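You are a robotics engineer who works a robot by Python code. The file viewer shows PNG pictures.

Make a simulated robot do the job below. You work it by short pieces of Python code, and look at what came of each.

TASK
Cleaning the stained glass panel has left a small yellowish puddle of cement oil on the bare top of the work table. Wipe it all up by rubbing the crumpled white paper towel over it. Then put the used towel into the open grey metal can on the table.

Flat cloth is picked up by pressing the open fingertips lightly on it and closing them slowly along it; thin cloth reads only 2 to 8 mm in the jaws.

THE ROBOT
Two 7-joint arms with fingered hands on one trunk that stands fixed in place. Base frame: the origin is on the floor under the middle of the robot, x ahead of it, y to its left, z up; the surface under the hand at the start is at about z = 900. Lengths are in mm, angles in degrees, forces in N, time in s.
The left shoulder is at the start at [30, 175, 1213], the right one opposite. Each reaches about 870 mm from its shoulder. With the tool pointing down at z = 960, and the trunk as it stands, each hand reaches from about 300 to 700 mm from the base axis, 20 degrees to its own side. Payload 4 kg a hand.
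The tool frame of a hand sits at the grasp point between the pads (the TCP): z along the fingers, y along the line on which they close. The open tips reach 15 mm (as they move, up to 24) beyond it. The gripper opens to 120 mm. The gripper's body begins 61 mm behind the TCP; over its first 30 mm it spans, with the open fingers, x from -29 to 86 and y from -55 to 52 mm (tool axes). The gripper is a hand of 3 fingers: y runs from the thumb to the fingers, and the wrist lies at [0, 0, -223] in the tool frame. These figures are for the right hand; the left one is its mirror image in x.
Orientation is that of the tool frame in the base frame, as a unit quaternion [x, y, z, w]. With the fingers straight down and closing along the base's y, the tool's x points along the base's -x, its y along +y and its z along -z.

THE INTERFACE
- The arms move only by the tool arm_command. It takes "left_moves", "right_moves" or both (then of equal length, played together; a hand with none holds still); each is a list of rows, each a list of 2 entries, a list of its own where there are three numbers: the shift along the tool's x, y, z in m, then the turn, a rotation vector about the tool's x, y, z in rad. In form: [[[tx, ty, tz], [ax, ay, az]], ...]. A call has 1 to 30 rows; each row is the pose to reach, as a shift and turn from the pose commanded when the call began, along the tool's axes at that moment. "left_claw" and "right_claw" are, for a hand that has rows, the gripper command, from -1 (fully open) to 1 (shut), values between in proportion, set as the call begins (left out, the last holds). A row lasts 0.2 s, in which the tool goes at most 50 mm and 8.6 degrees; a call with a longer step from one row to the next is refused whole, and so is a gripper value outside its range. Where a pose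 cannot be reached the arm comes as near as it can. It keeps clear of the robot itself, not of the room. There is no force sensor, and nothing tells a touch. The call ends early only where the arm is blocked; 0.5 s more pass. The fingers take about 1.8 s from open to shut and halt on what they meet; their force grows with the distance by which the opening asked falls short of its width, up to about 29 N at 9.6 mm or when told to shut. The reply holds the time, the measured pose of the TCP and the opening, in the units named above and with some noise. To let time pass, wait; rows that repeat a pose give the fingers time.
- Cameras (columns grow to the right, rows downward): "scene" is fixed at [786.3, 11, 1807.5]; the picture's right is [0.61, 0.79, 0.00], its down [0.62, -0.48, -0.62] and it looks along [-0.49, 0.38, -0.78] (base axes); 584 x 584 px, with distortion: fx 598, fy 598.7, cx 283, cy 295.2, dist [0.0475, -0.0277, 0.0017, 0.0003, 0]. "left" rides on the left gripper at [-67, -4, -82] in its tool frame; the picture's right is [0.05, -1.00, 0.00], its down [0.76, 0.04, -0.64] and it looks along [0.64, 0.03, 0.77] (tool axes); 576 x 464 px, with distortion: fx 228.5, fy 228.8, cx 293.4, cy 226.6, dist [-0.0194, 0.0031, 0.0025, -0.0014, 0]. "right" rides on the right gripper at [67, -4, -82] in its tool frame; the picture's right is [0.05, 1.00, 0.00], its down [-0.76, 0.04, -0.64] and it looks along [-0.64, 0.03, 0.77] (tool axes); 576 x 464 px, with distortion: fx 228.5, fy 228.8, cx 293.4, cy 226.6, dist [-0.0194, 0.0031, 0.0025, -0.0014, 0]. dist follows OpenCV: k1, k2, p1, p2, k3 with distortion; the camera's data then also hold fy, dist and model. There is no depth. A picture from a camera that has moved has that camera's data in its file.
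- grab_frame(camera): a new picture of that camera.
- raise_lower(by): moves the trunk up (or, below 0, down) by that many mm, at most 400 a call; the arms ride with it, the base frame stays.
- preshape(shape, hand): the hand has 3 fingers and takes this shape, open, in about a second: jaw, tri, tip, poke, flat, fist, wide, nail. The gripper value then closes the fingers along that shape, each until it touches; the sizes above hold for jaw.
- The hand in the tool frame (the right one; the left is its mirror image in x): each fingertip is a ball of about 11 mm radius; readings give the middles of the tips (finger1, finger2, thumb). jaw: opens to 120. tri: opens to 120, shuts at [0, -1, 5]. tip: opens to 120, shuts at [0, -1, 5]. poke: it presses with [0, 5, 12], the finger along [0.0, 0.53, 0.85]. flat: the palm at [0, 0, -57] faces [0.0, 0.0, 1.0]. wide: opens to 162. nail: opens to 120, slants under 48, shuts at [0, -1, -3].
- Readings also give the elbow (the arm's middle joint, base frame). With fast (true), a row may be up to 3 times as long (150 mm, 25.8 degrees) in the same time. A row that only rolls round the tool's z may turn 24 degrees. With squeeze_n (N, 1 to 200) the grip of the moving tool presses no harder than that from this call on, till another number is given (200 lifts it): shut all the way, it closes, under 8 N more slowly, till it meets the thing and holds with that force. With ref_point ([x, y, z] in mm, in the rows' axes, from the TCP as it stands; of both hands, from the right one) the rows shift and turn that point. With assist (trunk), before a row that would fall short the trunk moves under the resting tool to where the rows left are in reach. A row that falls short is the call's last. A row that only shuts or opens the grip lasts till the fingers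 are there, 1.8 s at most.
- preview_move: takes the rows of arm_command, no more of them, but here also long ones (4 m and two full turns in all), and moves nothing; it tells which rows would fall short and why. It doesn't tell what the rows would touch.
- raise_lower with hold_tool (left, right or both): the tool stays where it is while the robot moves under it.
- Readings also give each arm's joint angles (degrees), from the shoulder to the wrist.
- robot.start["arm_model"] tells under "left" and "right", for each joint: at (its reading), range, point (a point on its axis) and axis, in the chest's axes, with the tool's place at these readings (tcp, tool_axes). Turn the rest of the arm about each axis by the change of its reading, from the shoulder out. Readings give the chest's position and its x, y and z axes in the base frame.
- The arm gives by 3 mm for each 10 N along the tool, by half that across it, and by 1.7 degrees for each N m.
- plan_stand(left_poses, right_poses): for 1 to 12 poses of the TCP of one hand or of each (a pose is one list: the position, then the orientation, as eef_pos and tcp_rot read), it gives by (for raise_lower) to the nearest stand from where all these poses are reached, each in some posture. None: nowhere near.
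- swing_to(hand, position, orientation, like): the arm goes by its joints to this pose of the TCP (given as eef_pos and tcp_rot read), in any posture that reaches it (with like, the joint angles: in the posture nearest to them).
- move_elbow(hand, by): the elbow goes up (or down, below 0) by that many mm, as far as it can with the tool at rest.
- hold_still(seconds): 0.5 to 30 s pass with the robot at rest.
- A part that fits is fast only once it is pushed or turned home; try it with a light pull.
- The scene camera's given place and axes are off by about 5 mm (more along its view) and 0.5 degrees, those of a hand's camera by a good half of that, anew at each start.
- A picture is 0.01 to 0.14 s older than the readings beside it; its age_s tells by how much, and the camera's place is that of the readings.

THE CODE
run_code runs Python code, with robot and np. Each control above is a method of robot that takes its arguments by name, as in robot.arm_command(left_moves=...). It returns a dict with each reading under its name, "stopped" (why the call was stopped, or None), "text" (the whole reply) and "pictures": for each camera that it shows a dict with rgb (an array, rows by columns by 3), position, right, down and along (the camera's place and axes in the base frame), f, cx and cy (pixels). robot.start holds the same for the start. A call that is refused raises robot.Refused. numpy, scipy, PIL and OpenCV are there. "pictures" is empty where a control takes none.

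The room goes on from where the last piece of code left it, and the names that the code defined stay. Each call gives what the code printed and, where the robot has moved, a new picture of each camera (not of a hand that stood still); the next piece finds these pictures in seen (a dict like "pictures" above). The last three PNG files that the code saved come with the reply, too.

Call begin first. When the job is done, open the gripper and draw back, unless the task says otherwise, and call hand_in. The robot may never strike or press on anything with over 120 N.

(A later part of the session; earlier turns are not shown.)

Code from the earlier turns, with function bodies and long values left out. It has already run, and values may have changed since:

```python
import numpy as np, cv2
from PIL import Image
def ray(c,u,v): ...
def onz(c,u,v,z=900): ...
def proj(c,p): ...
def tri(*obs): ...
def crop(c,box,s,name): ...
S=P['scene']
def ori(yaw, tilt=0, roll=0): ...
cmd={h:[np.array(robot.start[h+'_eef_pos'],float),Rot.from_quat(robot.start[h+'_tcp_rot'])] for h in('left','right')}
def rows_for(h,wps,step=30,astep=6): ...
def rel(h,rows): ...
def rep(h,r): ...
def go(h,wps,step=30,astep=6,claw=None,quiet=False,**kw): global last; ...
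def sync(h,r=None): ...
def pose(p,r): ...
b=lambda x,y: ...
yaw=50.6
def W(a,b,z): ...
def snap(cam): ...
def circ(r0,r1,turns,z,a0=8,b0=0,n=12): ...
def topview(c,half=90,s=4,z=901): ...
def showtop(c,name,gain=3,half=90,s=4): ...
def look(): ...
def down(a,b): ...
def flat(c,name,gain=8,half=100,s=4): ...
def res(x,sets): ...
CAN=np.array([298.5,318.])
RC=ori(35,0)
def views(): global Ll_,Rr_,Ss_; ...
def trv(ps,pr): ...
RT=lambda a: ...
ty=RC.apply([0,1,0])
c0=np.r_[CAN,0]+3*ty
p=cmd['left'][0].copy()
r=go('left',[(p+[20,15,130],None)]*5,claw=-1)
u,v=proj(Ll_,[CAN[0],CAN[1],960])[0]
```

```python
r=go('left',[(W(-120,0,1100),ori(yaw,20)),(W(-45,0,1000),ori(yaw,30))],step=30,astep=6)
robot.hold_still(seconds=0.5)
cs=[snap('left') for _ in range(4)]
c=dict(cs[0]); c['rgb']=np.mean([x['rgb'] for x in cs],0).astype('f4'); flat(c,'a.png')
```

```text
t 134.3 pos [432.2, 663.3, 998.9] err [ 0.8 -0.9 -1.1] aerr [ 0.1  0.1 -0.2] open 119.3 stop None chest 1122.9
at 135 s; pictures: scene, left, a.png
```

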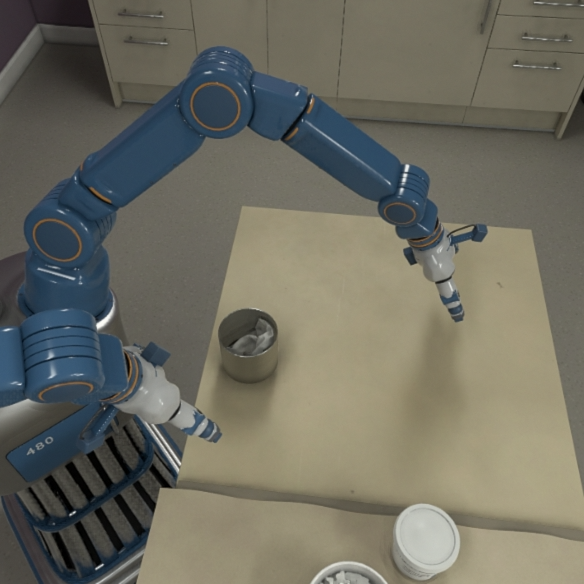

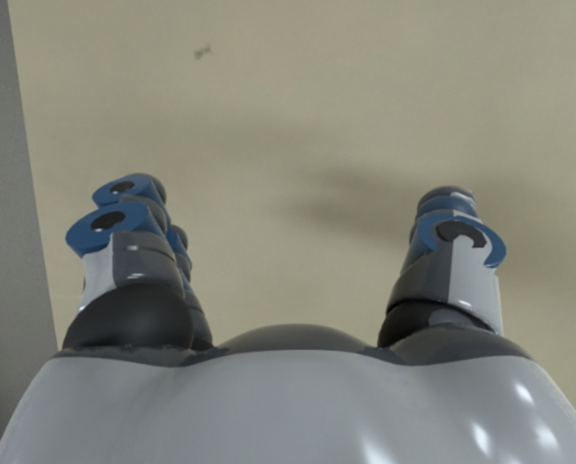

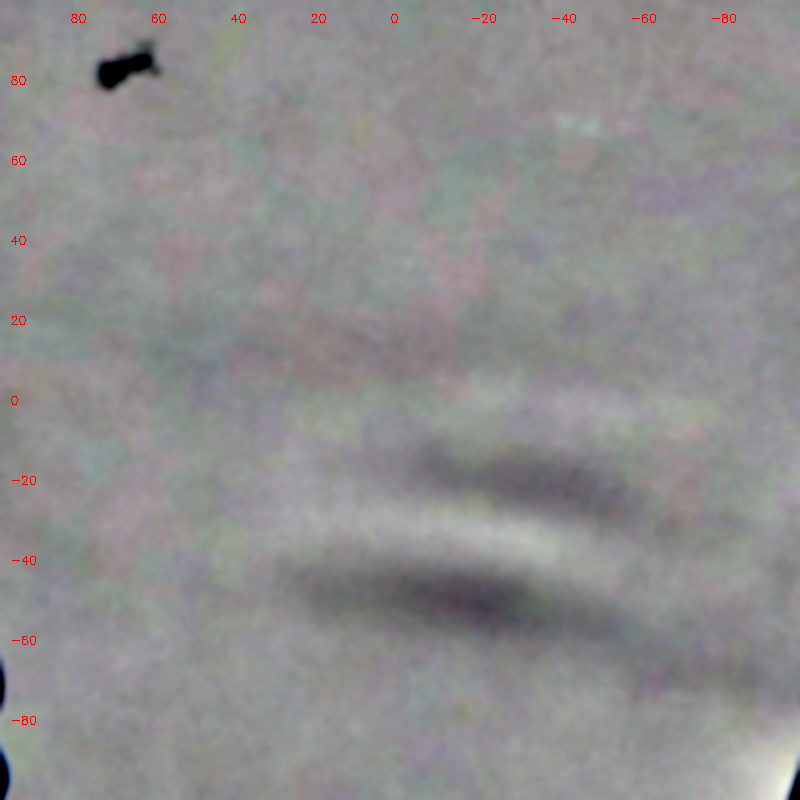

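```python
r=go('left',[(W(-60,0,1110),ori(yaw,30))],step=30,astep=6)
robot.hold_still(seconds=0.5)
cs=[snap('left') for _ in range(4)]
c=dict(cs[0]); c['rgb']=np.mean([x['rgb'] for x in cs],0).astype('f4'); flat(c,'a.png')
r=go('right',[([440,50,1170],ori(40,10))],step=30,astep=6)
r=go('left',[([300,500,1200],ori(40,10))],step=30,astep=6)
robot.hold_still(seconds=2)
Sf=snap('scene')
Image.fromarray(np.hstack([S['rgb'][190:584,140:584],Sf['rgb'][190:584,140:584]])).resize((1332,591),Image.BICUBIC).save('b.png')
```

```text
t 136.0 pos [420.5, 652.2, 1107.4] err [-1.4 -0.4 -2.6] aerr [ 0.2  0.1 -0.1] open 119.5 stop None chest 1123.9
t 139.0 pos [440.3, 49.9, 1170.0] err [ 0.3 -0.1  0. ] aerr [-0.1  0.2 -0.1] open 120.0 stop None chest 1123.9
t 141.0 pos [296.6, 499.9, 1199.4] err [-3.4 -0.1 -0.6] aerr [ 0.3 -0.  -0.1] open 119.5 stop None chest 1123.9
at 143 s; pictures: scene, right, left, a.png, b.png
```

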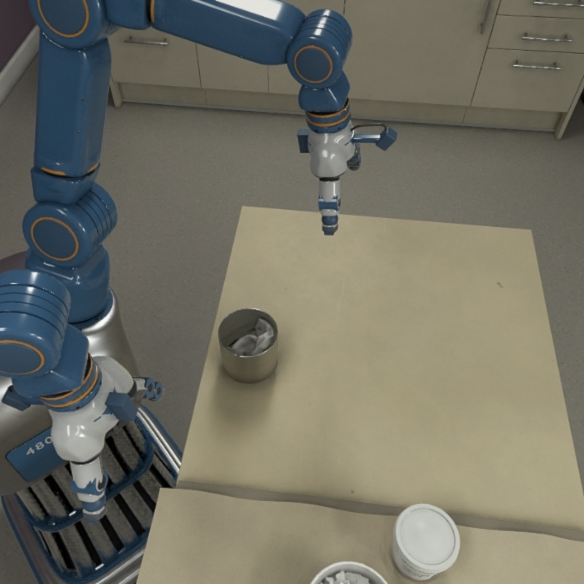

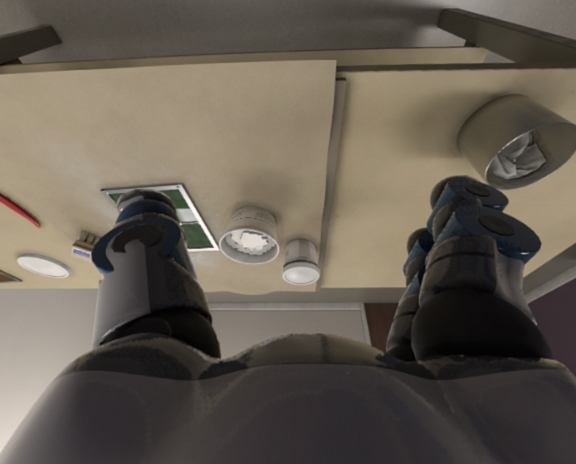

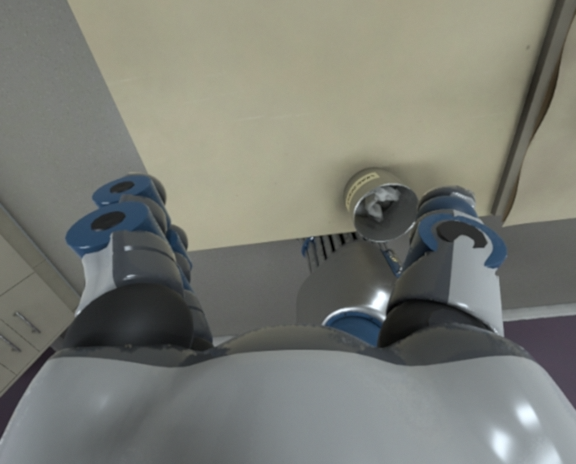

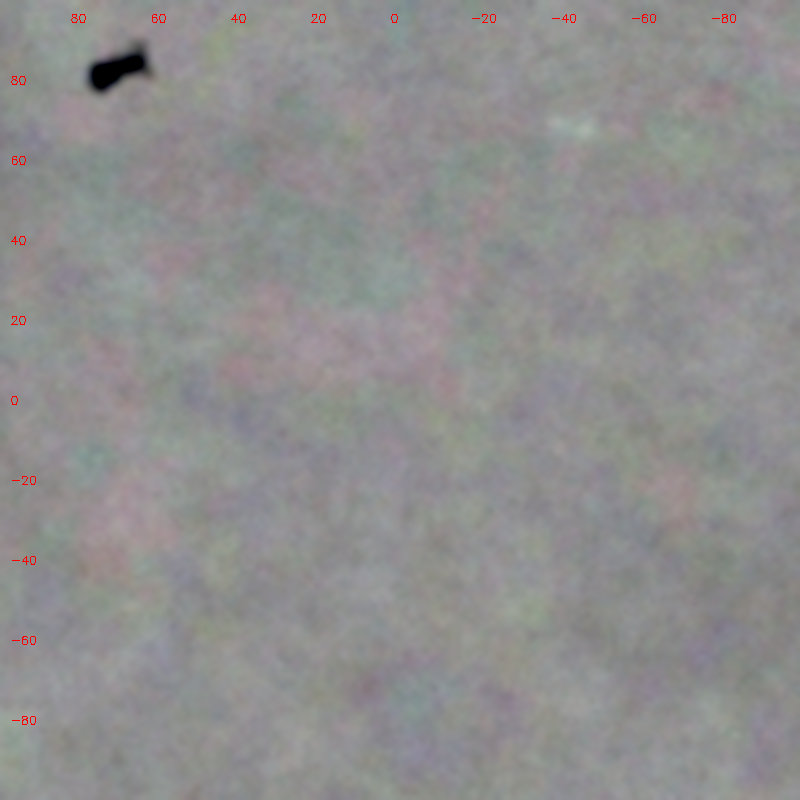

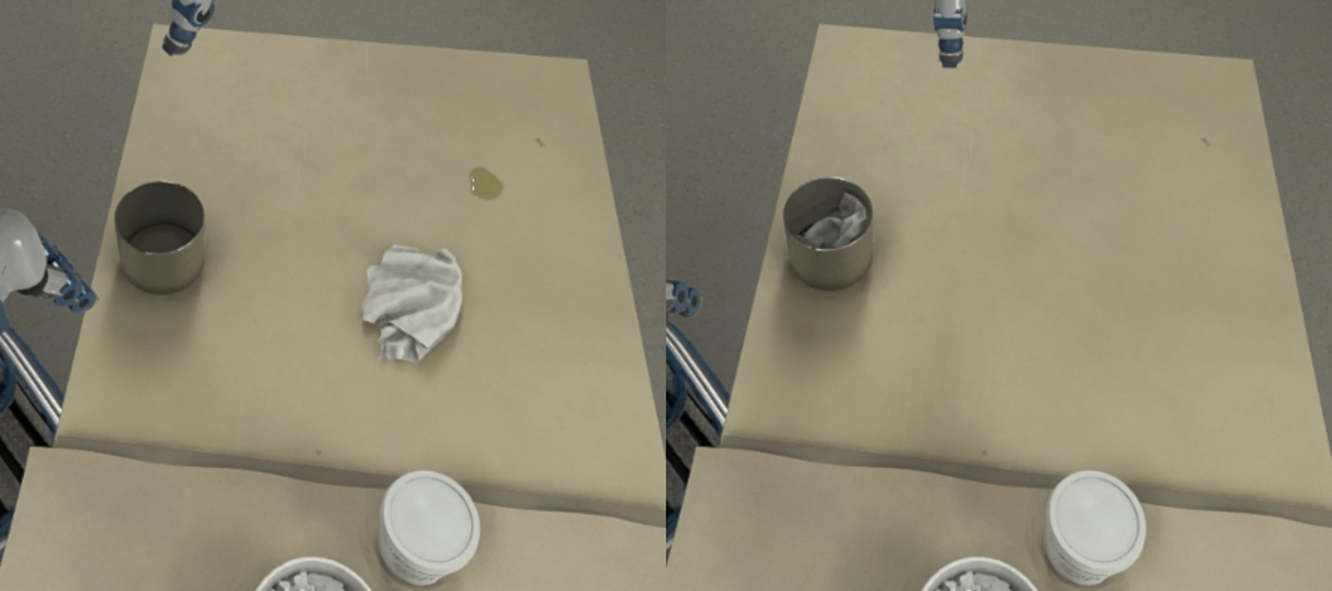

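Request:
hand_in()

```text
Handed in.
```

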